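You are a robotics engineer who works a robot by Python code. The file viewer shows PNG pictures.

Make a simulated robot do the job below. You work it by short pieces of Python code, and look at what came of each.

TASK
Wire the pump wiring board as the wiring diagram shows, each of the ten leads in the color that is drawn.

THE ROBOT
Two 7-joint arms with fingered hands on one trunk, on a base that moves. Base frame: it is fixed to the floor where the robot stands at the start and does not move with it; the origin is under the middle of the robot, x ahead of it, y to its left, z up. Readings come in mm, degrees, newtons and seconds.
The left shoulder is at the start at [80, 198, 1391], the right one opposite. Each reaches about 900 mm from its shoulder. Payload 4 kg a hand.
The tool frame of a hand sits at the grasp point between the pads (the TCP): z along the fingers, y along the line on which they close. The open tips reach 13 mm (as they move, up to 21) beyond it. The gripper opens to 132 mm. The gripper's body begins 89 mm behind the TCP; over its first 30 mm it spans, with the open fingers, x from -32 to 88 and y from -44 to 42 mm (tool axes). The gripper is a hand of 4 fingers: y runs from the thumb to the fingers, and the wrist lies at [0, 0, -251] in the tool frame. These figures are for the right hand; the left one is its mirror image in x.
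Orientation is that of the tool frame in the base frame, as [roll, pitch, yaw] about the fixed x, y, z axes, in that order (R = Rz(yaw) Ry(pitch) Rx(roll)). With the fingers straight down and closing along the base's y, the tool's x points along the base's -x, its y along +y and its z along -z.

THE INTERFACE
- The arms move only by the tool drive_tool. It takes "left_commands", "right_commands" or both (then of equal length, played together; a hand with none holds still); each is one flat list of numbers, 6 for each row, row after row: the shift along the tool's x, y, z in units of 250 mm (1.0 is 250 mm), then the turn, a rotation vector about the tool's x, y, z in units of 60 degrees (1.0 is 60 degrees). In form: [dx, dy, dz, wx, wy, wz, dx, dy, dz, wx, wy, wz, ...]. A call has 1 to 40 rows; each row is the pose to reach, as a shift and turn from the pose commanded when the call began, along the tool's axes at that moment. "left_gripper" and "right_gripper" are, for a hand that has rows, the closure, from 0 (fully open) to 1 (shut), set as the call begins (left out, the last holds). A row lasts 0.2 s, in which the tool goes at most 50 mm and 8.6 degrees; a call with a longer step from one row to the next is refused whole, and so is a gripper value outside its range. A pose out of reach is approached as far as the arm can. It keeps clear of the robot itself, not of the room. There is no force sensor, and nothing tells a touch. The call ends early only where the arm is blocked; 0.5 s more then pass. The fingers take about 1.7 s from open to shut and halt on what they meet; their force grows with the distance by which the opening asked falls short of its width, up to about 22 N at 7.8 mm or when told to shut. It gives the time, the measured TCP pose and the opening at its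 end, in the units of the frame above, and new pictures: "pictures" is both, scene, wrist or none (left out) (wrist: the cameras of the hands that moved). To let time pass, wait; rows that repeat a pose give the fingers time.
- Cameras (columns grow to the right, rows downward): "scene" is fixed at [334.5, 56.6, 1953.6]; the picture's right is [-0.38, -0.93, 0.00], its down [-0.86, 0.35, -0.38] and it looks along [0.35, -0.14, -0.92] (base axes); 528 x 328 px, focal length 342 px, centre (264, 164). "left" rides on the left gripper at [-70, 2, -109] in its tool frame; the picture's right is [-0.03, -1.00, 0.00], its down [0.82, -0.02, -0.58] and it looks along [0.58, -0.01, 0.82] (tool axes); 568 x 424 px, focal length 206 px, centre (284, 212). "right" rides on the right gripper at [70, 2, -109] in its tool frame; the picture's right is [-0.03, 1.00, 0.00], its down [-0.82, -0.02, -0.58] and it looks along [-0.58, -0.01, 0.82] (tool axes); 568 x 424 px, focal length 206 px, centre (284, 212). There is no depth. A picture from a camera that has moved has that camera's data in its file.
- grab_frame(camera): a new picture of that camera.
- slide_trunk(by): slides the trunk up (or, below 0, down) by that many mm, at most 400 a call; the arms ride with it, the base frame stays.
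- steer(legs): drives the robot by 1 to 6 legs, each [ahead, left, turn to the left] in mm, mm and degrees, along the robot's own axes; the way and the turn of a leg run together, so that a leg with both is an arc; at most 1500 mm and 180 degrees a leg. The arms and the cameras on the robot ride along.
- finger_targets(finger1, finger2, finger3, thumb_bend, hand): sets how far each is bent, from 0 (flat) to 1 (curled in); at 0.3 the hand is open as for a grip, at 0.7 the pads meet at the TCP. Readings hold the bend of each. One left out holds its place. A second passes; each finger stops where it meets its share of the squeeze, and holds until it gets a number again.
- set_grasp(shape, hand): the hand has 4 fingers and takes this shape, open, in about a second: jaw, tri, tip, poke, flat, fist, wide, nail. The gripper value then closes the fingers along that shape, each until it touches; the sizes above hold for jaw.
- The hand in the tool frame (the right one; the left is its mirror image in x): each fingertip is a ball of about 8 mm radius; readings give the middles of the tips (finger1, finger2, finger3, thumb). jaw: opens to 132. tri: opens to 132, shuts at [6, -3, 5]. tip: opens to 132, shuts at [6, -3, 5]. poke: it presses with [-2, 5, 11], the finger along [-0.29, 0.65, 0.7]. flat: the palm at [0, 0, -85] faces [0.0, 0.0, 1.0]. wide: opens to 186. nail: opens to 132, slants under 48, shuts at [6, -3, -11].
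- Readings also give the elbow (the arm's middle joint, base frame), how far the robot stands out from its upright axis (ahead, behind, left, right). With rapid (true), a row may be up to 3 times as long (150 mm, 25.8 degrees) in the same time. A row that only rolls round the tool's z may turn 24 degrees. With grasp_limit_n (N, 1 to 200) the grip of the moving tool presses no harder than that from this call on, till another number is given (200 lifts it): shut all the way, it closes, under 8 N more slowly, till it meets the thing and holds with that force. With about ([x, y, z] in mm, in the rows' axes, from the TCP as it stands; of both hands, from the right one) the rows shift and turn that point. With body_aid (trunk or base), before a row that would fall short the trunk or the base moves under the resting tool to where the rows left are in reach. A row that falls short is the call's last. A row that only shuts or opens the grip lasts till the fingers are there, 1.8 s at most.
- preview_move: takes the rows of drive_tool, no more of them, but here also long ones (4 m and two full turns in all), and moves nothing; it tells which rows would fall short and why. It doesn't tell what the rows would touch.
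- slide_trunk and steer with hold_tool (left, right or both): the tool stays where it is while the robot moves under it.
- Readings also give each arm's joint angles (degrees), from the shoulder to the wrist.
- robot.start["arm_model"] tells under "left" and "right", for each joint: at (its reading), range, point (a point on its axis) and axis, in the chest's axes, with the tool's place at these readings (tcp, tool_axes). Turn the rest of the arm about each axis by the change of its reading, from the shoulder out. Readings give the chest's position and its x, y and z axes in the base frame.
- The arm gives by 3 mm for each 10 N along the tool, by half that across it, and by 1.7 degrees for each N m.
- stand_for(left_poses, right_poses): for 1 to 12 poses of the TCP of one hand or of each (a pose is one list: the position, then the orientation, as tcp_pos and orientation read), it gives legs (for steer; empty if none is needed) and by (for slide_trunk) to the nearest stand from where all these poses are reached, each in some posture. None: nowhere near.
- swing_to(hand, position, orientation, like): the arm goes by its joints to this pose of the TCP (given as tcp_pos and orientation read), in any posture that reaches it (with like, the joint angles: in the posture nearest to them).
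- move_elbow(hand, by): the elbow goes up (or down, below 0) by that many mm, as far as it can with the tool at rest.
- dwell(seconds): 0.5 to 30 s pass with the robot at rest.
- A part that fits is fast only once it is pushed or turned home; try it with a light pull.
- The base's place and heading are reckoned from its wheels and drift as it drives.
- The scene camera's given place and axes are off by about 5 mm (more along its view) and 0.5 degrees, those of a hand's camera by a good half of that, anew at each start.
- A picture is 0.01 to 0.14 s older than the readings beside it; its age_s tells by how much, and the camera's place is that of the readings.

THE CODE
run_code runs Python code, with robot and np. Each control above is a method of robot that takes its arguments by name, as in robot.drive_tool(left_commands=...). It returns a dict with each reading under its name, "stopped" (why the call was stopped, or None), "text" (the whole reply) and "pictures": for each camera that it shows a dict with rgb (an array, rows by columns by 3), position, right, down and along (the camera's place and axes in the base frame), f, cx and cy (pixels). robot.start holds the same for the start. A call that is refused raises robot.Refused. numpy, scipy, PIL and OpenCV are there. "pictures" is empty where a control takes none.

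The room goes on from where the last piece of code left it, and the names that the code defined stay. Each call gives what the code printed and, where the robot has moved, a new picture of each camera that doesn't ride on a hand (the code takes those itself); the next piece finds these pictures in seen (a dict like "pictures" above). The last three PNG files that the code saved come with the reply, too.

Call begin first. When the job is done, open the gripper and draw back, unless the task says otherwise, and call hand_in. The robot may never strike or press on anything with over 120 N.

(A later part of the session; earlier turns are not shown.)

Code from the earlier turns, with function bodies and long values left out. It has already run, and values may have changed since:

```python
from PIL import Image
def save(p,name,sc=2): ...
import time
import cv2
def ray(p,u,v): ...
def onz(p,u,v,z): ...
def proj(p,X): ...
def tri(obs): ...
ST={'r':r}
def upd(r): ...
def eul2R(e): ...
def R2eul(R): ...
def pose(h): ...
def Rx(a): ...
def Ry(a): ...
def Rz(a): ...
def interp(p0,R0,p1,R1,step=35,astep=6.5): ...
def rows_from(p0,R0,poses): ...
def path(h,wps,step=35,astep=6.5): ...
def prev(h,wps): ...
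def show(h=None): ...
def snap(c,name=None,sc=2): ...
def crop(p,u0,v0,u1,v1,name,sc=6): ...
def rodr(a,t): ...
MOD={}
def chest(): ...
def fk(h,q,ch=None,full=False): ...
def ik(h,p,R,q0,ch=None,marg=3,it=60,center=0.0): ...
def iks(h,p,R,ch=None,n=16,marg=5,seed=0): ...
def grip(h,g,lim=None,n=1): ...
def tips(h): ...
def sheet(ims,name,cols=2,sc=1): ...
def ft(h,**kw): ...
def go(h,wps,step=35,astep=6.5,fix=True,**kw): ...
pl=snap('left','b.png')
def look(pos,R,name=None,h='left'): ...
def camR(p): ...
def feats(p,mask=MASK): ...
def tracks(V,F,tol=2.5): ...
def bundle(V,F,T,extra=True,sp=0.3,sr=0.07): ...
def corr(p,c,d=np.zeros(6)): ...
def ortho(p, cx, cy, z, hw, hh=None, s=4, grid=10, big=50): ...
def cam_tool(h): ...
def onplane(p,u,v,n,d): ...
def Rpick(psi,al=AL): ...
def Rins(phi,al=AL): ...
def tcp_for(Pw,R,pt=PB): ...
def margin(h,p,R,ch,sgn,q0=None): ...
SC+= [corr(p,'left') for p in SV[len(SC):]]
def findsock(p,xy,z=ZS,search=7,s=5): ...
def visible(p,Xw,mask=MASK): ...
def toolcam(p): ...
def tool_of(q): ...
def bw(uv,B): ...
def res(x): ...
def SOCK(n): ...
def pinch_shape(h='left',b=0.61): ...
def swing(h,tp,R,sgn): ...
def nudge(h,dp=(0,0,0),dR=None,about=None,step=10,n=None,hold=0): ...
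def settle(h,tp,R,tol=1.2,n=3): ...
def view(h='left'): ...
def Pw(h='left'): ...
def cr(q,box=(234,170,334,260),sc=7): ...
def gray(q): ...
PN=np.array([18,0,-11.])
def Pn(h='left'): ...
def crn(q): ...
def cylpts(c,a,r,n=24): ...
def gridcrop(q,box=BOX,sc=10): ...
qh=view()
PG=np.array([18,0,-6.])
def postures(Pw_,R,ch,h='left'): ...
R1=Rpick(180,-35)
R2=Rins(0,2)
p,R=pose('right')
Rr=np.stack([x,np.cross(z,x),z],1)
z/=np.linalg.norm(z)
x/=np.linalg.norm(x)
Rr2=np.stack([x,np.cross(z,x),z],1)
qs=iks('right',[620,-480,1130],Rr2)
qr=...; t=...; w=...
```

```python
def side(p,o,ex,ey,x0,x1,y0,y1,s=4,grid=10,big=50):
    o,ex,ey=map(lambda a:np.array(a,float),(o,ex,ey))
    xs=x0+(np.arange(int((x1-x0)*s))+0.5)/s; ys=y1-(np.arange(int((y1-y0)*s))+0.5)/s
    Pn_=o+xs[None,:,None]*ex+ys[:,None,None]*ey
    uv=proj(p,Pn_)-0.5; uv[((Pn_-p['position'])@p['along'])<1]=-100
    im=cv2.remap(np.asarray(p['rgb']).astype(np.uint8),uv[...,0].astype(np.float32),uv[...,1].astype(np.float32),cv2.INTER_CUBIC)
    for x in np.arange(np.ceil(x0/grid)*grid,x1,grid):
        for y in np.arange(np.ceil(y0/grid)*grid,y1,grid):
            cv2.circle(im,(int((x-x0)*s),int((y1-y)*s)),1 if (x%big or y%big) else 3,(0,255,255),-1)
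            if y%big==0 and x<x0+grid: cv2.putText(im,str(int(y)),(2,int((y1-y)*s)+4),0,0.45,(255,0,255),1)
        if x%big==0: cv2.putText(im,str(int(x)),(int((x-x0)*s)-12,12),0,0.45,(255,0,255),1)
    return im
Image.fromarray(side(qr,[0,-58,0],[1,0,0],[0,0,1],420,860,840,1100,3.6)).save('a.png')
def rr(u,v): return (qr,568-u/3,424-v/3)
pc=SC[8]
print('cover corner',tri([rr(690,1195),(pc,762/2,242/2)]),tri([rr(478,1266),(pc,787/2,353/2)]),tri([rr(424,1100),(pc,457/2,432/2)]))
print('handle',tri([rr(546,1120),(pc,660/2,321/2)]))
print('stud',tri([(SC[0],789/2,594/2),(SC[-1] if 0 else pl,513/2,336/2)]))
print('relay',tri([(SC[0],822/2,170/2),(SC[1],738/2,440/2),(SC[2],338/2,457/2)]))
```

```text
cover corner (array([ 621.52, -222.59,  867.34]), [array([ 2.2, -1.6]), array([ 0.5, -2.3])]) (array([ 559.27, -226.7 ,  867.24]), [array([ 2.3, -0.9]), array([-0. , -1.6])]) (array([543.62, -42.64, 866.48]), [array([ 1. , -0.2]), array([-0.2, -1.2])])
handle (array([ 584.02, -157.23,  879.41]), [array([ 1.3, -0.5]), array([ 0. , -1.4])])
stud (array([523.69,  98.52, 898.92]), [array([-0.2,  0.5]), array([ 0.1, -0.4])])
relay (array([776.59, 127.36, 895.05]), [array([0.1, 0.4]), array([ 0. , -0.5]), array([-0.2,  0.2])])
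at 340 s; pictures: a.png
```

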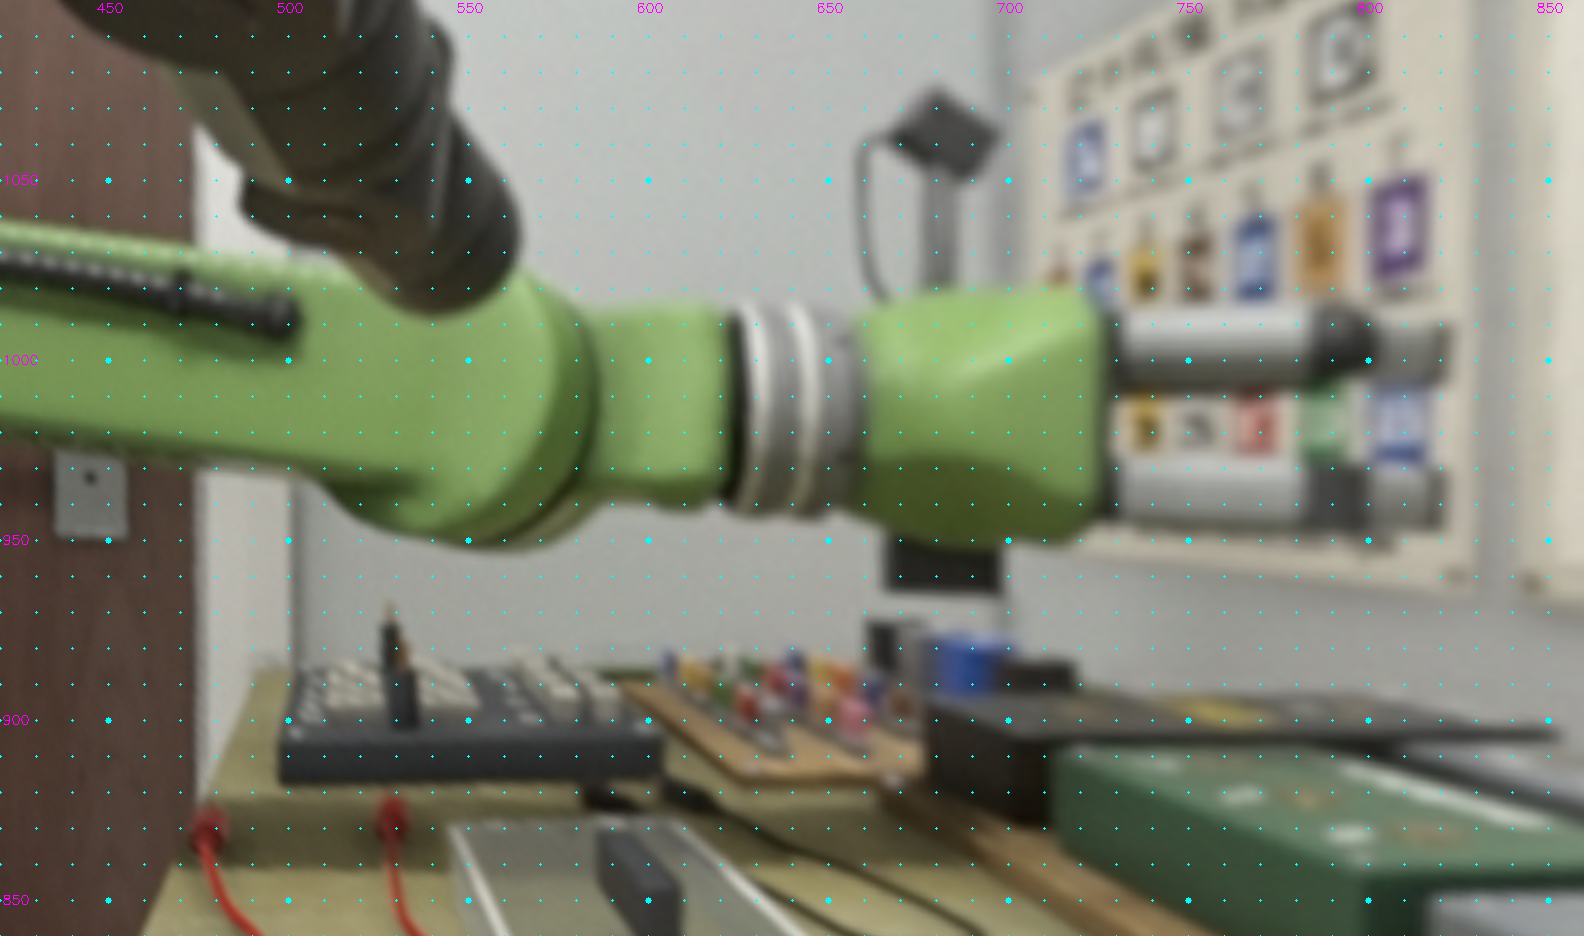

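```python
from scipy.optimize import minimize
from scipy.ndimage import map_coordinates, gaussian_filter
DIM=dict(pin=11.5,body=24.0,r=5.25,rp=2.0,rel=9.0,r1=3.0,r2=2.3)
def frame_of(a):
    a=a/np.linalg.norm(a); u=np.cross(a,[0.01,0.02,1] if abs(a[2])<0.8 else [1,0.01,0]); u/=np.linalg.norm(u); return a,u,np.cross(a,u)
def contour(cam,F0,a,D=DIM):
    """F0: centre of the body's front face, a: unit axis towards the pin tip. returns 3D pts, 3D outward dirs, weights"""
    a,u,v=frame_of(a); C=np.array(cam['position']); pts=[];nr=[];w=[]
    d=F0-a*12-C; sd=np.cross(a,d); sd/=np.linalg.norm(sd); up=np.cross(sd,a); up*=-np.sign(up@d)  # up: towards camera
    for sg in(1,-1):
        for s in np.linspace(1,D['body']-1,12): pts.append(F0-a*s+sg*sd*D['r']); nr.append(sg*sd); w.append(1)
        for s in np.linspace(1,D['rel']-1,4): pts.append(F0-a*(D['body']+s)+sg*sd*(D['r1']+(D['r2']-D['r1'])*s/D['rel'])); nr.append(sg*sd); w.append(0.6*(s>4))
        for s in np.linspace(5,D['pin']-2,4): pts.append(F0+a*s+sg*sd*D['rp']); nr.append(sg*sd); w.append(0.7)
    for c,dirn,r in [(F0,a,D['r']),(F0-a*D['body'],-a,D['r'])]:
        seen_face=(c-C)@dirn<0
        for t in np.radians([-65,-50,-35,-20,0,20,35,50,65]):
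            rad=np.sin(t)*sd+np.cos(t)*up*(-1 if seen_face else 1)
            if seen_face and abs(t)<0.6: continue
            pts.append(c+rad*(r-0.2)); n=dirn*np.cos(t)+sd*np.sin(t)*0.7; nr.append(n); w.append(1.5)
    c=F0+a*(D['pin']-1.5); dd=(c-C)/np.linalg.norm(c-C); fw=a-dd*(a@dd); fw/=np.linalg.norm(fw)
    for t in np.radians([-45,-20,0,20,45]):
        n=fw*np.cos(t)+sd*np.sin(t); pts.append(c+n*1.75); nr.append(n); w.append(1.0)
    return np.array(pts),np.array(nr),np.array(w)
def occl(cam,P,caps):
    C=np.array(cam['position']); vis=np.ones(len(P),bool); d=P-C; d/=np.linalg.norm(d,axis=1)[:,None]
    for c,r in caps:
        v=np.array(c)-C; vis&=np.linalg.norm(v-(d@v)[:,None]*d,axis=1)>r
    return vis
def edgescore(img,cam,P,N,w):
    uv=proj(cam,P); n=proj(cam,P+N*0.3)-uv; n/=np.linalg.norm(n,axis=1)[:,None]+1e-9
    s=[np.stack([map_coordinates(img[...,c],[(uv+n*k)[:,1]-0.5,(uv+n*k)[:,0]-0.5],order=1,mode='nearest') for c in range(3)],1) for k in(0.9,-0.9)]
    return (w*np.linalg.norm(s[0]-s[1],axis=1)**0.8).sum()/w.sum()
def prep(cam,sig=0.6): return gaussian_filter((np.asarray(cam['rgb'])/255.)**1.5*255,(sig,sig,0))
def overlay(cam,F0,a,half=32,sc=10,marks=(),caps=(),D=DIM):
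    c=proj(cam,F0-a*6); box=(int(c[0])-half,int(c[1])-half,int(c[0])+half,int(c[1])+half); im=cr(cam,box,sc).copy()
    P,N,w=contour(cam,F0,a,D); vis=occl(cam,P,caps)&(w>0)
    for uv in proj(cam,P[vis]): cv2.circle(im,(int((uv[0]-box[0])*sc),int((uv[1]-box[1])*sc)),2,(0,255,255),-1)
    for m,col in marks:
        uv=proj(cam,m); cv2.drawMarker(im,(int((uv[0]-box[0])*sc),int((uv[1]-box[1])*sc)),col,cv2.MARKER_CROSS,12,1)
    return im
def hd(psi,pit=0): return np.array([np.cos(np.radians(psi))*np.cos(np.radians(pit)),np.sin(np.radians(psi))*np.cos(np.radians(pit)),np.sin(np.radians(pit))])
def fit_table(cam,xy,psi,z=855.0,span=4,D=DIM,caps=()):
    """xy: body middle"""
    img=prep(cam); img2=prep(cam,1.3)
    def f(x,im):
        a=hd(x[2]); P,N,w=contour(cam,np.array([x[0],x[1],z])+a*12,a,D); return -edgescore(im,cam,P,N,w*occl(cam,P,caps)+1e-6)
    g=[(f([xy[0]+dx,xy[1]+dy,psi+dp],img2),xy[0]+dx,xy[1]+dy,psi+dp) for dx in np.arange(-span,span+.1,1.3) for dy in np.arange(-span,span+.1,1.3) for dp in(-8,0,8)]
    g.sort(); best=None
    for c in g[:3]:
        x0=np.array(c[1:]); s=minimize(f,x0,args=(img,),method='Nelder-Mead',options=dict(initial_simplex=np.vstack([x0,x0+np.diag([.8,.8,3])]),xatol=0.03,fatol=0.01))
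        if best is None or s.fun<best.fun: best=s
    x=best.x; a=hd(x[2]); return dict(mid=np.array([x[0],x[1],z]),psi=x[2],F=np.array([x[0],x[1],z])+a*12,a=a,score=-best.fun)
t0=time.time(); ims=[]
for cam,xy,ps in [(SC[9],(596,37),108),(SC[9],(519,0),92),(SC[8],(650,-268),93),(SC[0],(524,338),193)]:
    r_=fit_table(cam,xy,ps); print(r_); ims.append(overlay(cam,r_['F'],r_['a'],28,9))
    for key,vals in [('r',[4.5,4.75,5,5.25,5.5,5.75]),('body',[23,23.5,24,24.5,25]),('pin',[10.5,11,11.5,12,12.5])]:
        print('  ',key,[round(float(fit_table(cam,r_['mid'][:2],r_['psi'],span=0,D={**DIM,key:v})['score']),1) for v in vals])
print(time.time()-t0); sheet(ims,'a.png',2)
```

```text
{'mid': array([595.96,  36.7 , 855.  ]), 'psi': np.float64(109.62087700792637), 'F': array([591.93,  48.  , 855.  ]), 'a': array([-0.34,  0.94,  0.  ]), 'score': np.float64(24.21974875815673)}
   r [21.2, 22.9, 23.9, 24.2, 23.7, 22.6]
   body [23.2, 23.6, 24.2, 24.4, 24.2]
   pin [23.3, 23.8, 24.2, 24.4, 24.2]
{'mid': array([518.07,   0.36, 855.  ]), 'psi': np.float64(90.44490920409075), 'F': array([517.98,  12.36, 855.  ]), 'a': array([-0.01,  1.  ,  0.  ]), 'score': np.float64(21.84518785159203)}
   r [23.7, 23.3, 22.6, 21.8, 21.0, 20.5]
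   body [21.7, 21.9, 21.8, 21.7, 21.7]
   pin [21.1, 21.5, 21.8, 22.0, 22.1]
{'mid': array([ 646.99, -271.66,  855.  ]), 'psi': np.float64(86.48404070699905), 'F': array([ 647.72, -259.68,  855.  ]), 'a': array([0.06, 1.  , 0.  ]), 'score': np.float64(14.992036833654891)}
   r [17.9, 16.9, 16.0, 15.0, 14.6, 14.2]
   body [15.1, 15.1, 15.0, 14.9, 14.7]
   pin [15.0, 15.0, 15.0, 15.0, 15.0]
{'mid': array([526.06, 338.15, 855.  ]), 'psi': np.float64(197.89685473753536), 'F': array([514.64, 334.47, 855.  ]), 'a': array([-0.95, -0.31,  0.  ]), 'score': np.float64(21.50419706774545)}
   r [21.6, 21.1, 20.8, 21.5, 22.0, 22.3]
   body [21.0, 21.3, 21.5, 21.5, 21.3]
   pin [21.7, 21.6, 21.5, 21.3, 21.0]
22.826462745666504
at 340 s; pictures: a.png
```

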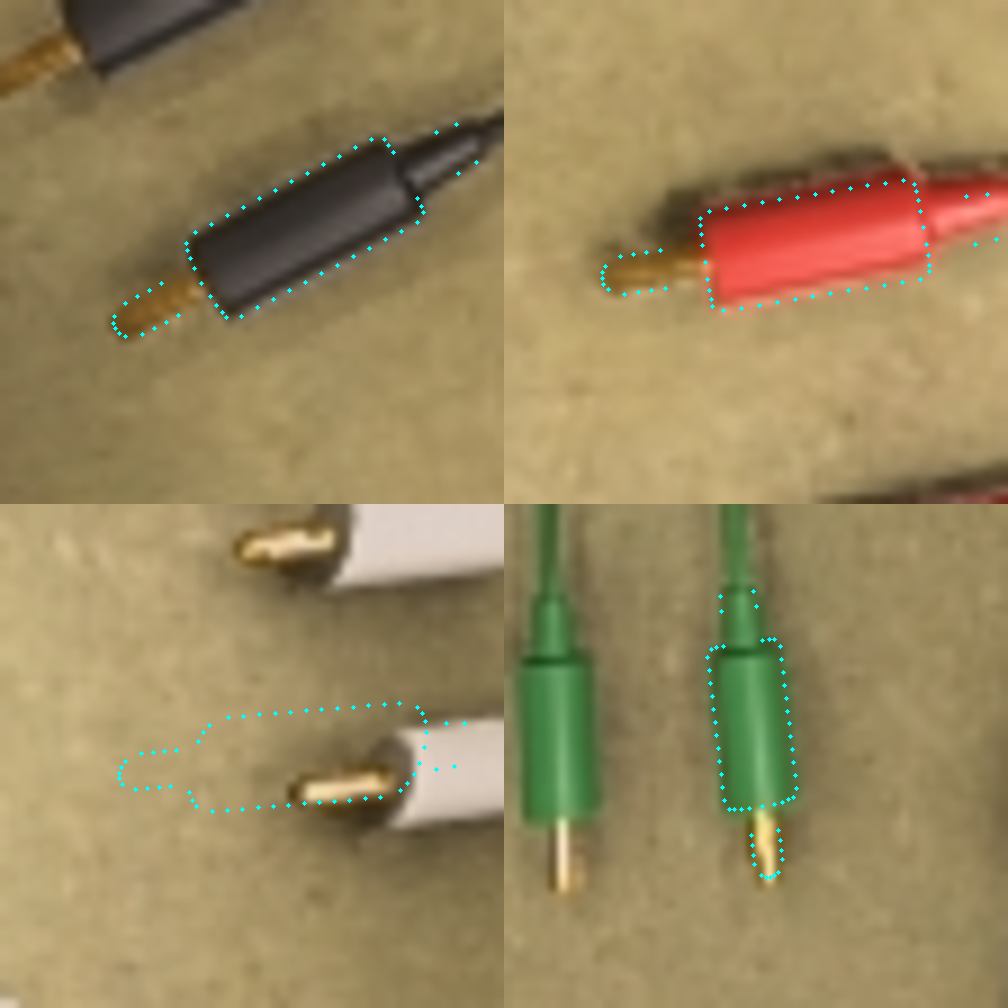

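```python
DIM.update(pin=12.0,body=24.3,r=5.3)
def cfeat(rgb,col):
    I=np.asarray(rgb).astype(float); R_,G_,B_=I[...,0],I[...,1],I[...,2]
    if col=='red': return np.clip((R_-G_)/(R_+G_+20),0,0.5)*2
    if col=='green': return np.clip((G_-R_)/(R_+G_+20)+0.06,0,0.3)*3.3
    if col=='blue': return np.clip((B_-R_)/(R_+B_+20)+0.15,0,0.5)*2
    if col=='yellow': return np.clip((G_-B_)/(G_+B_+20)-0.15,0,0.35)*2+np.clip(R_-100,0,120)/400
    if col=='white': return np.clip(B_-60,0,130)/130
    if col=='black': return np.clip(1-(R_+G_-B_)/150,0,0.7)/0.7
def contour(cam,F0,a,D=DIM):
    a,u,v=frame_of(a); C=np.array(cam['position']); pts=[];nr=[];w=[];pin=[]
    def add(p,n,ww,pp=0): pts.append(p); nr.append(n); w.append(ww); pin.append(pp)
    d=F0-a*12-C; sd=np.cross(a,d); sd/=np.linalg.norm(sd); up=np.cross(sd,a); up*=-np.sign(up@d)
    for sg in(1,-1):
        for s in np.linspace(1,D['body']-1,12): add(F0-a*s+sg*sd*D['r'],sg*sd,1)
        for s in (5,6.5,8): add(F0-a*(D['body']+s)+sg*sd*(D['r1']+(D['r2']-D['r1'])*s/D['rel']),sg*sd,0.7)
        for s in np.linspace(6,D['pin']-2,4): add(F0+a*s+sg*sd*D['rp'],sg*sd,0.7,1)
    for c,dirn,r in [(F0,a,D['r']),(F0-a*D['body'],-a,D['r'])]:
        seen_face=(c-C)@dirn<0
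        for t in np.radians([-65,-50,-35,-20,0,20,35,50,65]):
            rad=np.sin(t)*sd+np.cos(t)*up*(-1 if seen_face else 1)
            add(c+rad*(r-0.2),dirn*np.cos(t)+sd*np.sin(t)*0.7,0 if ((seen_face or dirn@a<0) and abs(t)<0.7) else 1.5)
    c=F0+a*(D['pin']-1.75); dd=(c-C)/np.linalg.norm(c-C); fw=a-dd*(a@dd); fw/=np.linalg.norm(fw)
    for t in np.radians([-45,-20,0,20,45]):
        n=fw*np.cos(t)+sd*np.sin(t); add(c+n*1.75,n,1.0,1)
    return np.array(pts),np.array(nr),np.array(w),np.array(pin,bool)
def prep(cam,col,sig=0.6):
    return np.dstack([gaussian_filter(cfeat(cam['rgb'],col),sig),gaussian_filter(np.asarray(cam['rgb'])/150.,(sig,sig,0))])
def bil(img,uv):
    x=np.clip(uv[:,0]-0.5,0,img.shape[1]-1.001); y=np.clip(uv[:,1]-0.5,0,img.shape[0]-1.001); i=y.astype(int); j=x.astype(int); fy=(y-i)[:,None]; fx=(x-j)[:,None]
    return (img[i,j]*(1-fx)+img[i,j+1]*fx)*(1-fy)+(img[i+1,j]*(1-fx)+img[i+1,j+1]*fx)*fy
def edgescore(img,cam,P,N,w,pin):
    uv=proj(cam,P); n=proj(cam,P+N*0.3)-uv; n/=np.linalg.norm(n,axis=1)[:,None]+1e-9
    d=bil(img,uv-n*0.9)-bil(img,uv+n*0.9)
    return 100*(w*np.where(pin,np.linalg.norm(d[:,1:],axis=1).clip(0,0.6),d[:,0])).sum()/w.sum()
def overlay(cam,F0,a,half=32,sc=10,marks=(),caps=(),D=DIM,cen=None):
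    c=proj(cam,F0-a*6 if cen is None else cen); box=(int(c[0])-half,int(c[1])-half,int(c[0])+half,int(c[1])+half); im=cr(cam,box,sc).copy()
    P,N,w,_=contour(cam,F0,a,D); vis=occl(cam,P,caps)&(w>0)
    for uv in proj(cam,P[vis]): cv2.circle(im,(int((uv[0]-box[0])*sc),int((uv[1]-box[1])*sc)),1,(0,255,255),-1)
    for m,col in marks:
        uv=proj(cam,m); cv2.drawMarker(im,(int((uv[0]-box[0])*sc),int((uv[1]-box[1])*sc)),col,cv2.MARKER_CROSS,12,1)
    return im
def NM(f,x0,st,args=()):
    x0=np.array(x0,float); return minimize(f,x0,args=args,method='Nelder-Mead',options=dict(initial_simplex=np.vstack([x0,x0+np.diag(st)]),xatol=0.03,fatol=0.01))
def fit_table(cam,col,xy,psi,z=855.0,span=4,D=DIM,caps=(),pit=0):
    img=prep(cam,col); img2=prep(cam,col,1.3)
    def f(x,im):
        a=hd(x[2],pit); P,N,w,pn=contour(cam,np.array([x[0],x[1],z])+a*12,a,D); return -edgescore(im,cam,P,N,w*occl(cam,P,caps)+1e-6,pn)
    g=sorted((f([xy[0]+dx,xy[1]+dy,psi+dp],img2),xy[0]+dx,xy[1]+dy,psi+dp) for dx in np.arange(-span,span+.1,1.6) for dy in np.arange(-span,span+.1,1.6) for dp in(-9,0,9))
    best=min((NM(f,c[1:],[.8,.8,3],(img,)) for c in g[:2]),key=lambda s:s.fun)
    x=best.x; a=hd(x[2],pit); return dict(mid=np.array([x[0],x[1],z]),psi=round(float(x[2]),1),F=np.array([x[0],x[1],z])+a*12,a=a,score=round(float(-best.fun),1))
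def fingercaps(T=None):
    T=np.array(T if T is not None else ST['r']['left_fingertips'],float); caps=[]
    for t in T:
        for k in (0,5,10,16,22): caps.append((t+np.array([0,np.sign(t[1])*0.92,-0.4])*k,8.8))
    return caps
def fit_hand(p,col,T=None,z0=-5.5,x0=(30,34,38),D=DIM):
    cam=toolcam(p); img=prep(cam,col); caps=fingercaps(T)
    def par(x):
        a=np.array([1,np.tan(np.radians(x[3])),np.tan(np.radians(x[2]))]); a/=np.linalg.norm(a); return np.array([18,x[1],x[4]])+a*(x[0]-18),a
    def f(x,vis):
        P,N,w,pn=contour(cam,*par(x),D); return -edgescore(img,cam,P,N,w*vis+1e-6,pn)+0.02*x[2]**2+0.02*x[3]**2+1.0*(x[4]-z0)**2
    def visof(x): return occl(cam,contour(cam,*par(x),D)[0],caps)
    g=sorted((f([xx,yy,0,0,z0],visof([xx,yy,0,0,z0])),xx,yy) for xx in np.arange(26,44,1.0) for yy in np.arange(-3,3.1,1.0))
    x=np.array([g[0][1],g[0][2],0,0,z0])
    for k in range(2): s=NM(f,x,[.8,.6,3,2,.5],(visof(x),)); x=s.x
    F_,a=par(x); return dict(F=F_,a=a,tip=F_+a*D['pin'],x=x,score=round(float(-s.fun),1),cam=cam,caps=caps)
t0=time.time(); ims=[]
for cam,col,xy,ps in [(SC[9],'red',(519,0),92),(SC[8],'white',(647,-295),93),(SC[0],'green',(524,338),193)]:
    r_=fit_table(cam,col,xy,ps); print(r_); ims.append(overlay(cam,r_['F'],r_['a'],28,9))
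    print([fit_table(cam,col,r_['mid'][:2],r_['psi'],span=0,D={**DIM,'r':v})['score'] for v in [4.75,5,5.25,5.5,5.75,6]])
Th=[[-17.7, 3.9, -11.8], [17.6, 10.6, -10.0], [17.5, -9.4, -10.4], [-17.7, -6.0, -12.0]]
for z0 in(-8,-5.5,-3):
    h_=fit_hand(qh,'red',Th,z0); print(z0,h_['x'],h_['tip'],h_['score'])
h_=fit_hand(qh,'red',Th); ims.append(overlay(h_['cam'],h_['F'],h_['a'],32,8,caps=h_['caps']))
print(time.time()-t0); sheet(ims,'a.png',2)
```

```text
{'mid': array([518.94,   0.45, 855.  ]), 'psi': 92.6, 'F': array([518.4 ,  12.44, 855.  ]), 'a': array([-0.05,  1.  ,  0.  ]), 'score': 40.1}
[37.7, 39.4, 40.1, 39.7, 38.3, 36.2]
{'mid': array([ 642.43, -294.83,  855.  ]), 'psi': 90.1, 'F': array([ 642.41, -282.83,  855.  ]), 'a': array([-0.,  1.,  0.]), 'score': 45.5}
[43.8, 45.4, 45.6, 44.5, 42.3, 38.9]
{'mid': array([525.84, 337.84, 855.  ]), 'psi': 197.2, 'F': array([514.37, 334.29, 855.  ]), 'a': array([-0.96, -0.3 ,  0.  ]), 'score': 52.7}
[50.9, 52.2, 52.7, 52.3, 51.2, 49.4]
-8 [30.32  0.77  0.88  0.36 -7.81] [42.32  0.92 -7.44] 37.2
-5.5 [32.51  0.71 -0.49  0.28 -5.41] [44.51  0.84 -5.64] 38.1
-3 [34.55  0.71 -1.85  0.15 -3.  ] [46.54  0.78 -3.92] 38.3
6.171659708023071
at 340 s; pictures: a.png
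```

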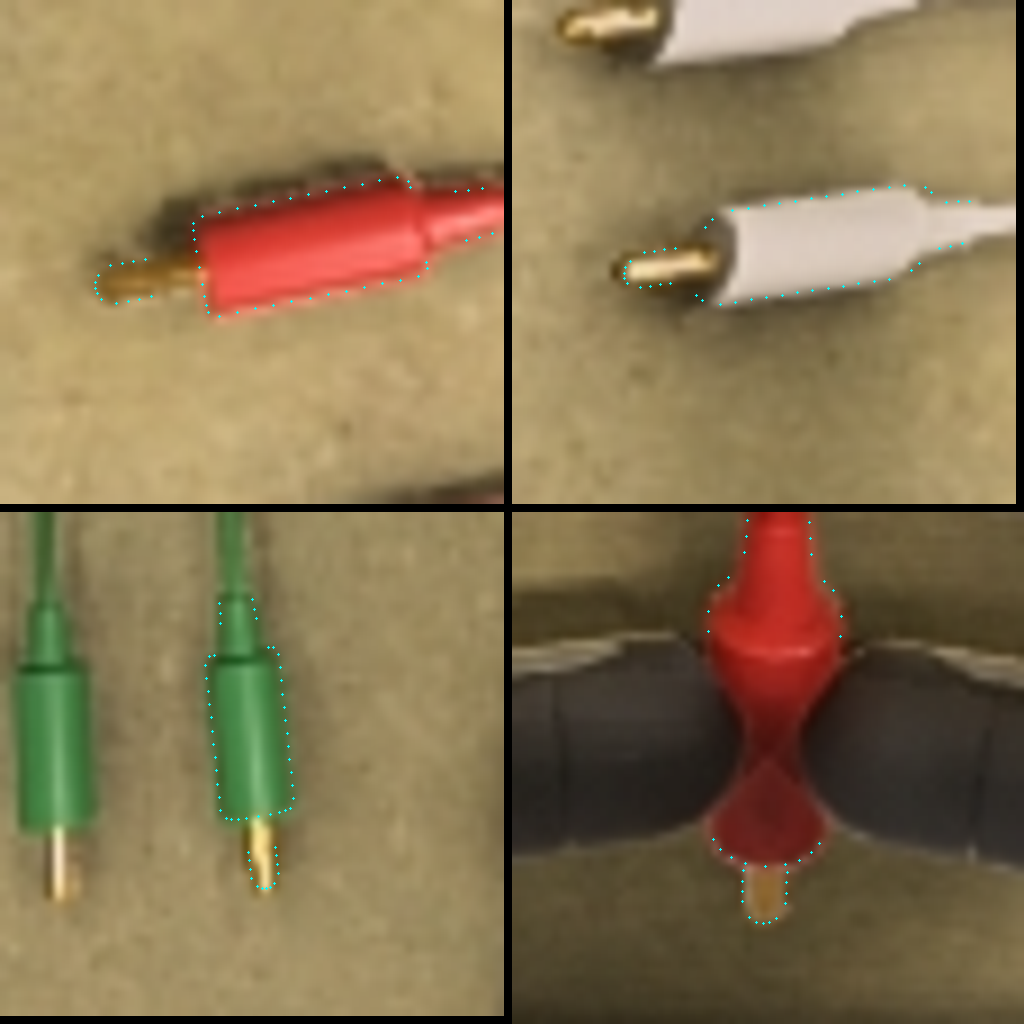

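```python
def plane_heading(xy,h='left'):
    c,C=chest(); s=c+C@MOD[h]['pt'][0]; return np.degrees(np.arctan2(xy[1]-s[1],xy[0]-s[0]))
def safe_go(h,w,**kw):
    t=prev(h,w)
    if 'every row' not in t: print('NOT REACHABLE',t[:420]); return False
    r=go(h,w,**kw); return not r['stopped']
def openhand(g=0.85):
    if ST['r']['left_shape']!='nail': upd(robot.set_grasp(shape='nail',hand='left'))
    grip('left',g,200); upd(robot.dwell(seconds=0.5))
def hover(col,xy,psi,z=855.0,back=16.0,hz=16,span=4,iters=2):
    """hover with pair B over the plug; returns fit"""
    a=hd(psi); R=Rpick(psi,0); Pt=np.array([xy[0],xy[1],z+3+hz])-a*(back-12)
    if not safe_go('left',[(tcp_for(Pt+[0,0,22],R,PN),R)],step=25): return None
    go('left',[(tcp_for(Pt,R,PN),R)],step=10); settle('left',tcp_for(Pt,R,PN),R)
    for k in range(iters):
        q=view(); pt,Rt=tool_of(q); caps=[(pt+Rt@c,r) for c,r in fingercaps()]
        f=fit_table(q,col,xy,psi,z,span if k==0 else 1.6,caps=caps); xy=f['mid'][:2]; psi=f['psi']
        Pc=pt+Rt@PN; want=f['F']-f['a']*back; e=want-Pc; hcur=np.degrees(np.arctan2(Rt[1,0],Rt[0,0])); dps=(psi-hcur+180)%360-180
        print('fit',f['mid'],psi,'score',f['score'],'err',e[:2],round(dps,1))
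        f.update(q=q,caps=caps,err=e,dps=dps)
        if k<iters-1 and (np.linalg.norm(e[:2])>1.0 or abs(dps)>2): nudge('left',[e[0],e[1],0],Rz(dps),PN,hold=2)
        else: break
    f['im']=overlay(q,f['F'],f['a'],50,6,caps=caps)
    return f
w=[(tcp_for([780,-58,1010],R2,PG),R2),(tcp_for([680,-56,1020],R1,PG),R1),(tcp_for([540,-20,950],Rpick(125,-10),PG),Rpick(125,-10))]
safe_go('left',w); show('left')
openhand(0.88); tips('left')
f=hover('red',(470.5,-4.5),97); show('left')
sheet([f['im'],f['q']['rgb']],'a.png',2)
```

```text
NOT REACHABLE left hand would fall short: row 2, 6 (row 2: joint 3 at its end (1 is at the shoulder); short by 9.0 mm and 6.0 degrees; another posture of the arm reaches the last pose; with body_aid the robot looks for a place from which the rows are in reach)
left fingertips at the last pose, as now bent (base frame): [[572.0, -38.0, 959.0], [552.0, -9.0, 952.0], [523.0, -29.0, 953.0], [543.0, -58.0, 959.0]]
left [798.6, -57.8, 979.1] [177.8, 87.8, 177.8] gap 18.3 J [-0.5, -8.4, 18.3, 71.9, 5.0, 7.1, 81.5] elb [248.4, -53.7, 1069.1]
nail 14.5 [0.71, 0.71, 0.71, 0.55] [[-18.1, 15.0, -11.5], [17.3, 15.5, -11.2], [18.0, -15.2, -10.6], [-18.9, -15.6, -11.0]]
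NOT REACHABLE left hand would fall short: row 1, 2, 3, 4, 5 (row 1: the arm would meet the robot's body; short by 21.0 mm and 7.0 degrees; another posture of the arm reaches the last pose; with body_aid the robot looks for a place from which the rows are in reach)
left fingertips at the last pose, as now bent (base frame): [[489.0, -42.0, 894.0], [484.0, -6.0, 894.0], [455.0, -10.0, 894.0], [458.0, -46.0, 894.0]]
left [798.5, -57.6, 979.2] [177.5, 87.9, 177.6] gap 14.5 J [-0.4, -8.4, 18.4, 72.0, 4.9, 7.0, 81.6] elb [248.4, -53.7, 1069.1]
Traceback (most recent call last):
  File "code53", line 30, in <module>
    sheet([f['im'],f['q']['rgb']],'a.png',2)
           ~^^^^^^
TypeError: 'NoneType' object is not subscriptable
at 341 s; pictures: scene
```

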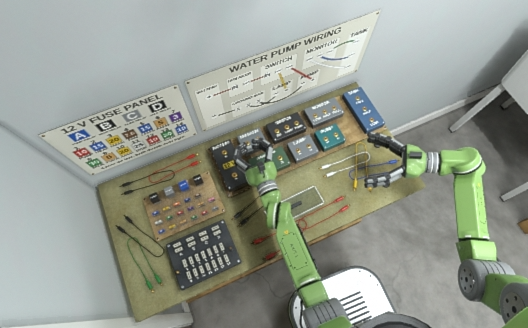

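```python
def swingq(tp,R,q0,h='left',mg=10):
    q,e=ik(h,np.array(tp,float),R,q0,None,mg)
    if e>1: print('no ik',q,e); return False
    try:
        r=upd(robot.swing_to(hand=h,position=[float(x) for x in tp],orientation=R2eul(R).tolist(),like=[float(v) for v in q]))
    except robot.Refused as ex: print('refused',ex); return False
    print('swing',np.round(q),'->',r[h+'_joint angles']); return not r['stopped']
def Rmid(xy,pitch=150): return Rz(plane_heading(xy))@Ry(pitch)
def to_down(xy=(660,-56),z=1010,pitch=145):
    R=Rmid(xy,pitch); return swingq(tcp_for([xy[0],xy[1],z],R,PG),R,[plane_heading(xy),-15,35,80,15,-70,110])
def to_level(xy,z,al=3):
    R=Rmid(xy,90+al); return swingq(tcp_for([xy[0],xy[1],z],R,PG),R,[plane_heading(xy),-10,45,35,0,20,82])
safe_go('left',[(tcp_for([780,-58,1010],R2,PG),R2)])
to_down()
safe_go('left',[(tcp_for([540,-20,950],Rpick(125,-10),PG),Rpick(125,-10))])
f=hover('red',(470.5,-4.5),97); show('left')
sheet([f['im'],f['q']['rgb']],'a.png',2)
```

```text
pose err [-3.72 -0.9  -0.68] 0.4 []
swing [  0. -24.  50.  91.  30. -99. 120.] -> [0.0, -26.6, 54.5, 88.2, 29.7, -97.5, 119.8]
pose err [3.02 0.54 0.2 ] 0.1 []
fit [466.31   0.2  855.  ] 94.0 score 32.6 err [-4.16  5.85] -2.9
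fit [466.94  -1.16 855.  ] 93.9 score 36.0 err [-0.8  -1.08] 0.0
left [469.1, -19.6, 862.7] [-180.0, 0.0, 93.8] gap 15.0 J [7.7, -36.0, 42.4, 92.4, 42.5, -122.7, 38.9] elb [165.9, -59.3, 1100.1]
at 352 s; pictures: scene, a.png
```

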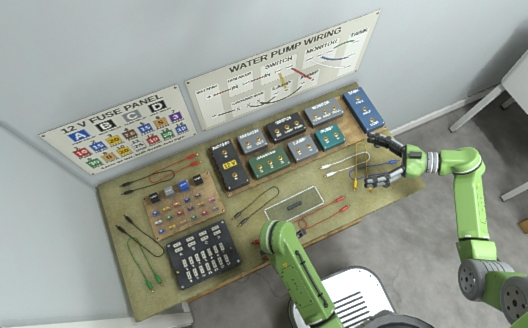

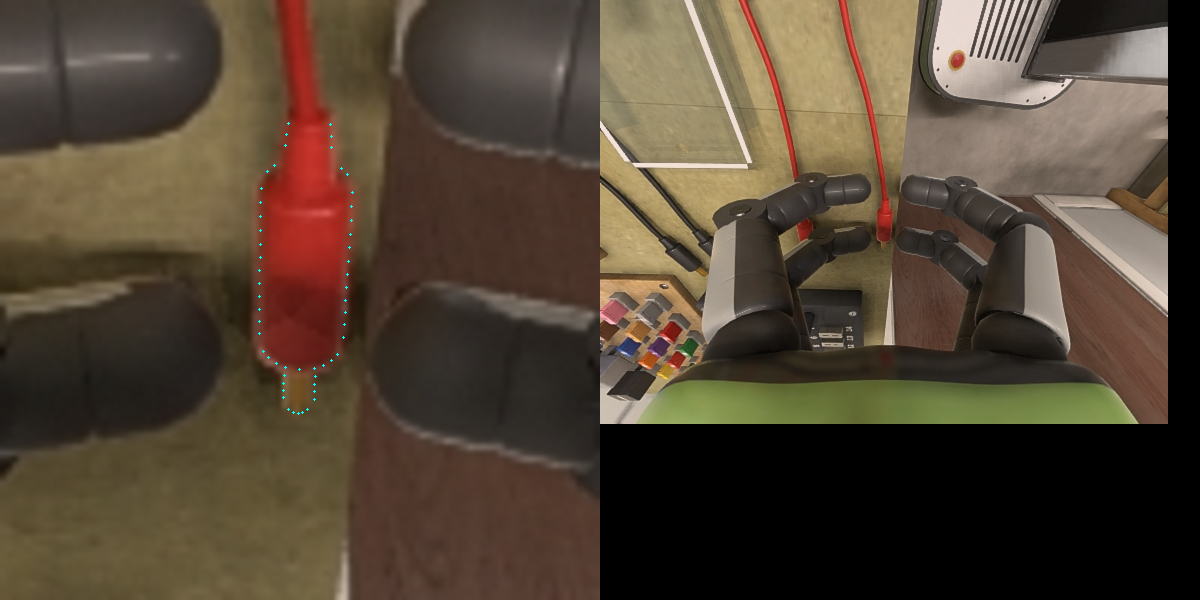

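```python
def fit_tool_on_table(q,col,f0=None):
    """plug lying on the surface with nails standing on it: fit in tool frame (z=-8.2)"""
    return fit_hand(q,col,z0=-8.2)
def Pc(q):
    pt,Rt=tool_of(q); return pt+Rt@PN
e=f['err']
nudge('left',[e[0]-1.5,e[1],859.0-Pn()[2]],step=4,hold=2); print(Pn())
nudge('left',[11.5,0,0],step=2.5,hold=1); print(Pn())
ims=[crn(view())]
nudge('left',[-1.5,0,-3.5],step=2,hold=2); print(Pn())
q0=view(); ims.append(crn(q0))
h0=fit_hand(q0,'red',z0=-8.2); print(h0['x'],h0['score'])
sheet(ims,'a.png',2,0.8)
```

```text
[465.31  -4.54 860.7 ]
[477.83  -4.54 858.7 ]
[474.31  -4.34 857.9 ]
[38.44 -2.39  2.89 -5.9  -8.14] 31.1
at 355 s; pictures: scene, a.png
```

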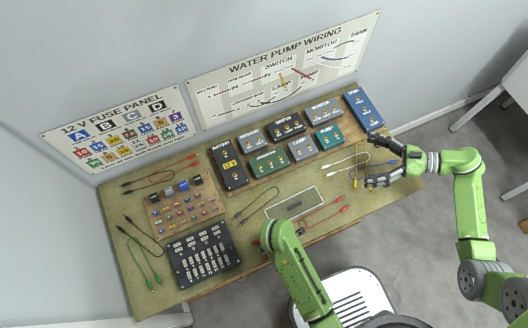

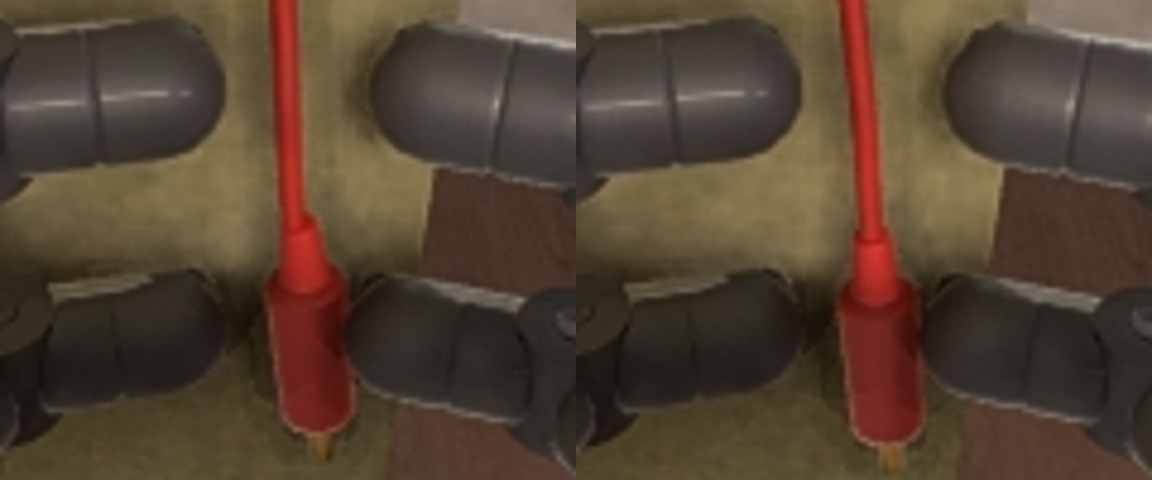

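```python
nudge('left',[0,0,4]); nudge('left',[-1,3.2,0],hold=1); nudge('left',[0,0,-4],step=2,hold=2); print(Pn())
q0=view(); h0=fit_hand(q0,'red',z0=-8.2); print(h0['x'],h0['score'])
ims=[crn(q0)]
grip('left',0.955,6); upd(robot.dwell(seconds=0.5)); tips('left'); ims.append(crn(view()))
nudge('left',[0,0,16],step=6,hold=1); grip('left',0.955,10); upd(robot.dwell(seconds=1)); tips('left')
q1=view(); ims.append(crn(q1))
for z0 in(-8,-6,-4):
    h1=fit_hand(q1,'red',z0=z0); print(h1['x'],h1['score'])
sheet(ims,'a.png',3,0.75)
```

```text
[474.61  -0.84 857.9 ]
[34.58 -2.32  2.74 -5.72 -8.12] 32.0
nail 4.4 [0.75, 0.73, 0.73, 0.6] [[-18.1, 8.9, -12.8], [18.8, 10.4, -10.2], [17.8, -10.6, -11.4], [-19.3, -9.1, -10.7]]
nail 5.9 [0.73, 0.73, 0.73, 0.59] [[-17.4, 10.9, -10.6], [17.7, 11.1, -10.7], [18.2, -11.6, -10.0], [-19.1, -11.7, -11.3]]
[33.35 -0.19  0.64 -1.98 -7.86] 33.4
[35.02 -0.26 -0.65 -1.95 -6.  ] 33.6
[36.97 -0.46 -1.24 -1.45 -4.05] 33.5
at 362 s; pictures: scene, a.png
```

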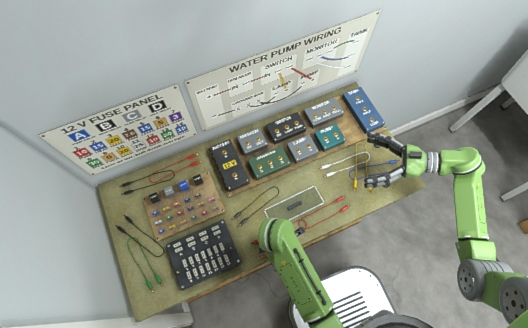

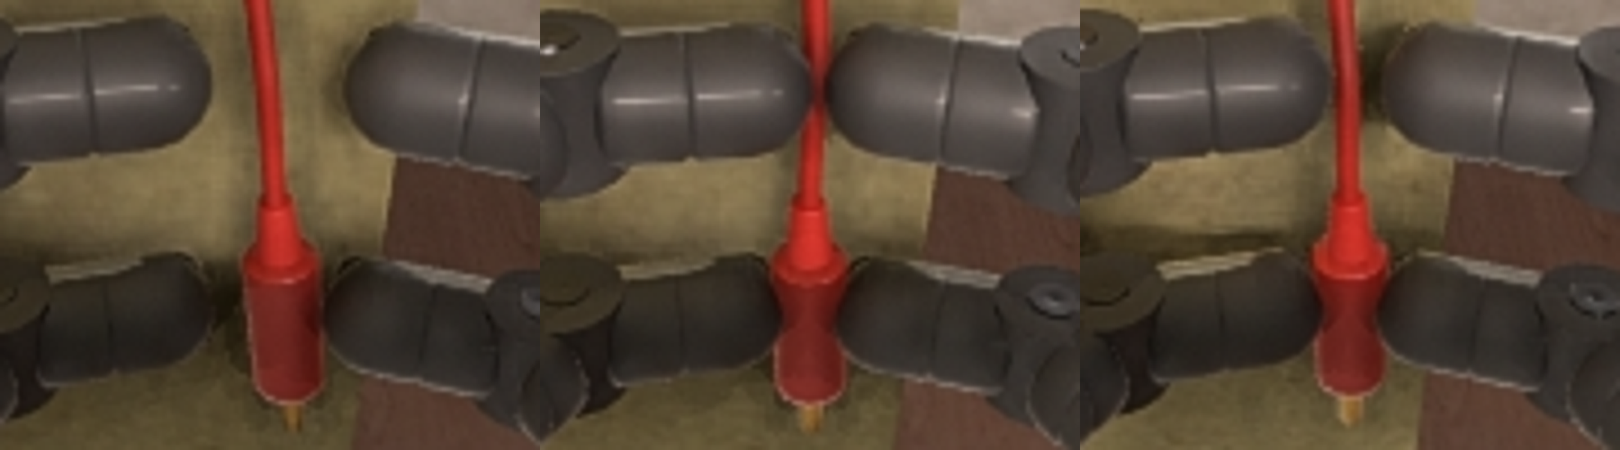

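```python
def rview(name=None,sc=1.5):
    q=view('right'); im=np.asarray(q['rgb'])[::-1,::-1]
    if name: Image.fromarray(im).resize((int(568*sc),int(424*sc)),Image.LANCZOS).save(name)
    return q,im
def Pg():
    p,R=pose('left'); return p+R@PG
def goP(wps,step=15,astep=4,pt=PG):
    return safe_go('left',[(tcp_for(P_,R_,pt),R_) for P_,R_ in wps],step=step,astep=astep)
ims=[]
goP([([500,-30,930],Rpick(94,0))]); ims+=[rview()[1],view()['rgb']]
goP([([550,-90,1000],Rpick(120,-10))]); ims+=[rview()[1],view()['rgb']]
tips('left'); sheet(ims,'a.png',2,1.4)
```

```text
nail 5.7 [0.73, 0.73, 0.73, 0.59] [[-17.4, 10.9, -10.6], [18.6, 10.0, -10.6], [17.9, -11.2, -10.7], [-19.1, -11.7, -11.3]]
at 365 s; pictures: scene, a.png
```

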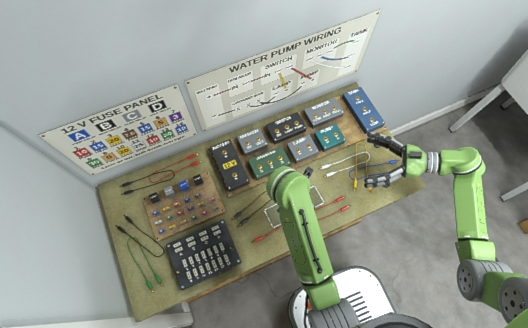

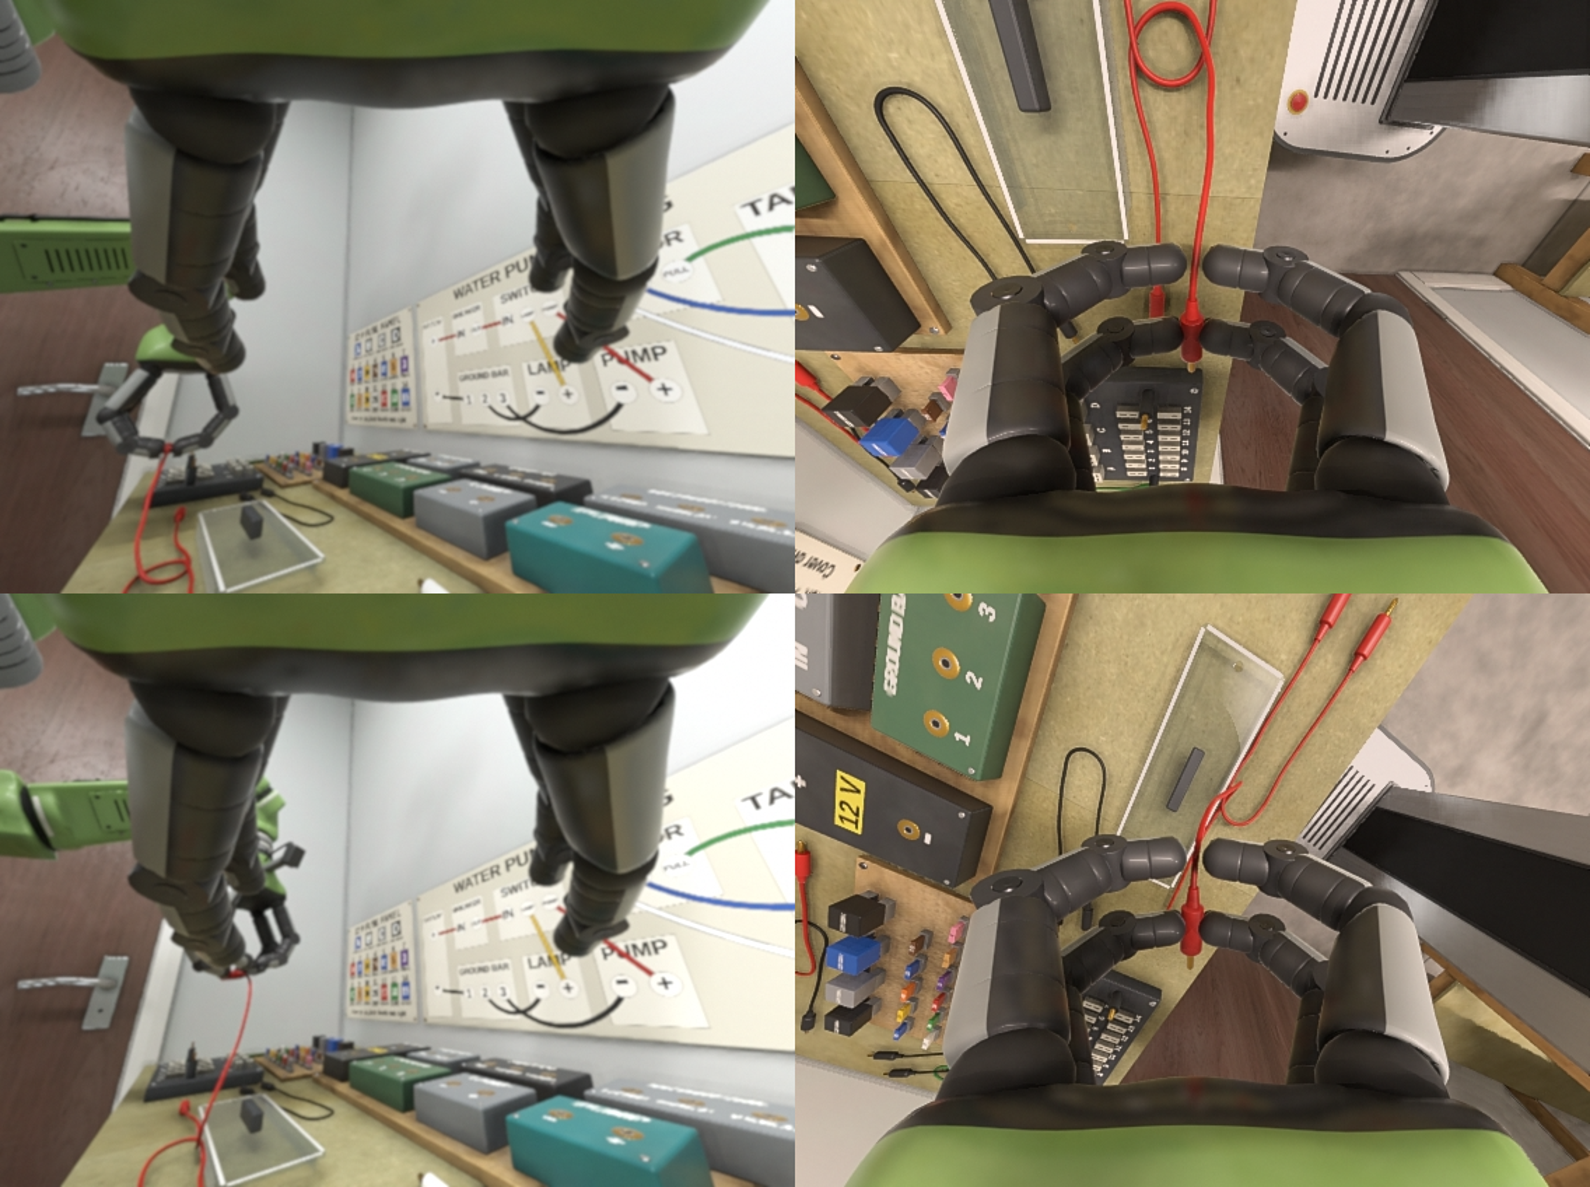

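```python
ims=[]
h1=fit_hand(view(),'red',z0=-6.5); print(h1['x'],h1['score'])
goP([([570,-150,1080],Rpick(165,-40))]); ims+=[rview()[1],view()['rgb']]
goP([([575,-170,1150],Rpick(165,-55))],step=10); ims+=[rview()[1],view()['rgb']]
h1=fit_hand(view(),'red',z0=-6.5); print(h1['x'],h1['score'])
tips('left'); show('left'); sheet(ims,'a.png',2,1.4)
```

```text
[34.9  -0.13 -6.96  0.48 -6.24] 47.2
pose err [0.36 2.77 1.73] 0.4 []
[43.01 -1.62 -0.92 -1.66 -6.53] 6.0
nail 6.2 [0.73, 0.73, 0.73, 0.59] [[-17.4, 10.9, -10.6], [17.9, 11.2, -11.4], [17.9, -11.2, -10.7], [-19.1, -11.7, -11.3]]
left [590.3, -175.1, 1159.9] [-179.5, 54.8, 165.4] gap 6.2 J [-20.1, -50.7, 62.6, 118.7, 22.3, -90.4, 121.3] elb [154.5, -37.6, 1134.0]
at 371 s; pictures: scene, a.png
```

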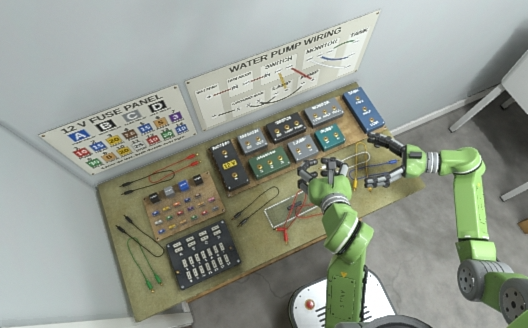

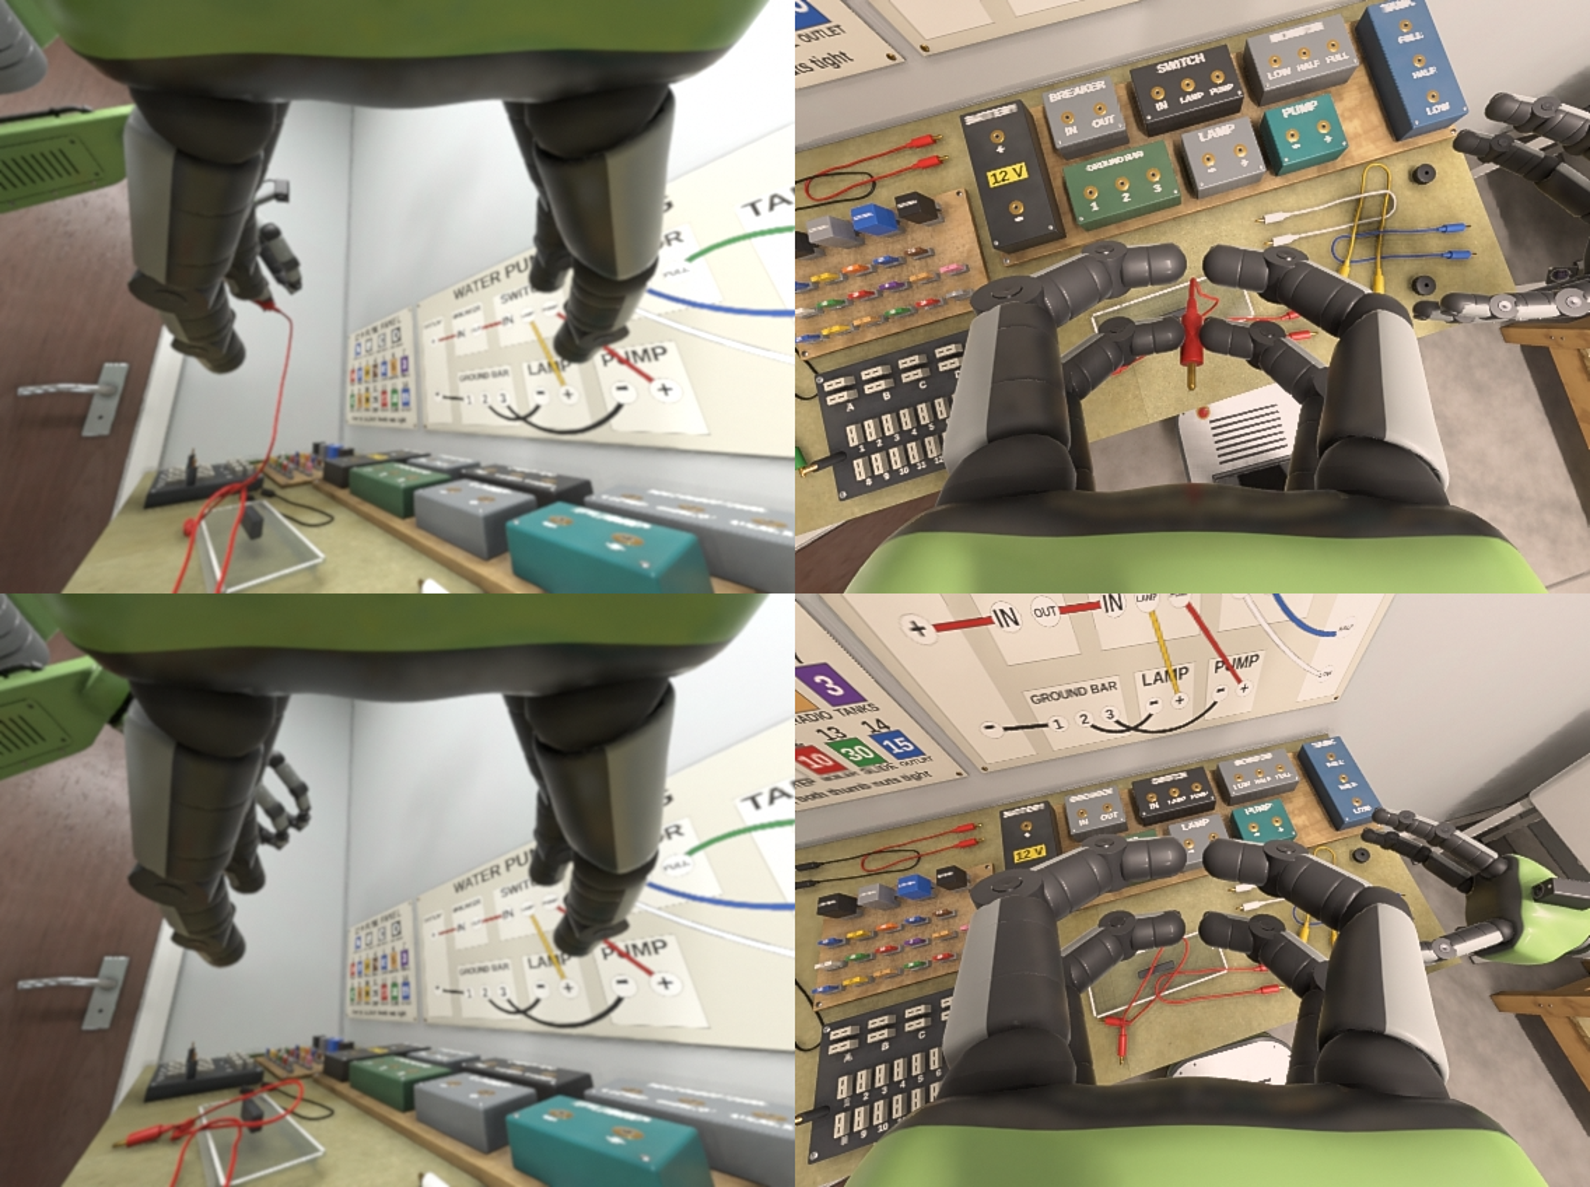

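```python
upd(robot.drive_tool(left_commands=[0.]*6,grasp_limit_n=200))
upd(robot.set_grasp(shape='jaw',hand='left'))
def topview(xy,z=1000,yaw=None,name='a.png',hw=130,hh=100,s=5.5,zz=855,pitch=145,dx=35):
    yaw=plane_heading(xy) if yaw is None else yaw
    R=Rz(yaw)@Ry(pitch); tp=np.array([xy[0],xy[1],z])-hd(yaw)*dx
    if not safe_go('left',[(tp,R)]): return None
    upd(robot.dwell(seconds=0.5)); q=view()
    if name: Image.fromarray(ortho(q,xy[0],xy[1],zz,hw,hh,s)).save(name)
    return q
q=topview((570,-140),960,hw=190,hh=115,s=4.2)
```

```text
pose err [-2.32  1.53 -3.7 ] 0.4 []
at 374 s; pictures: scene, a.png
```

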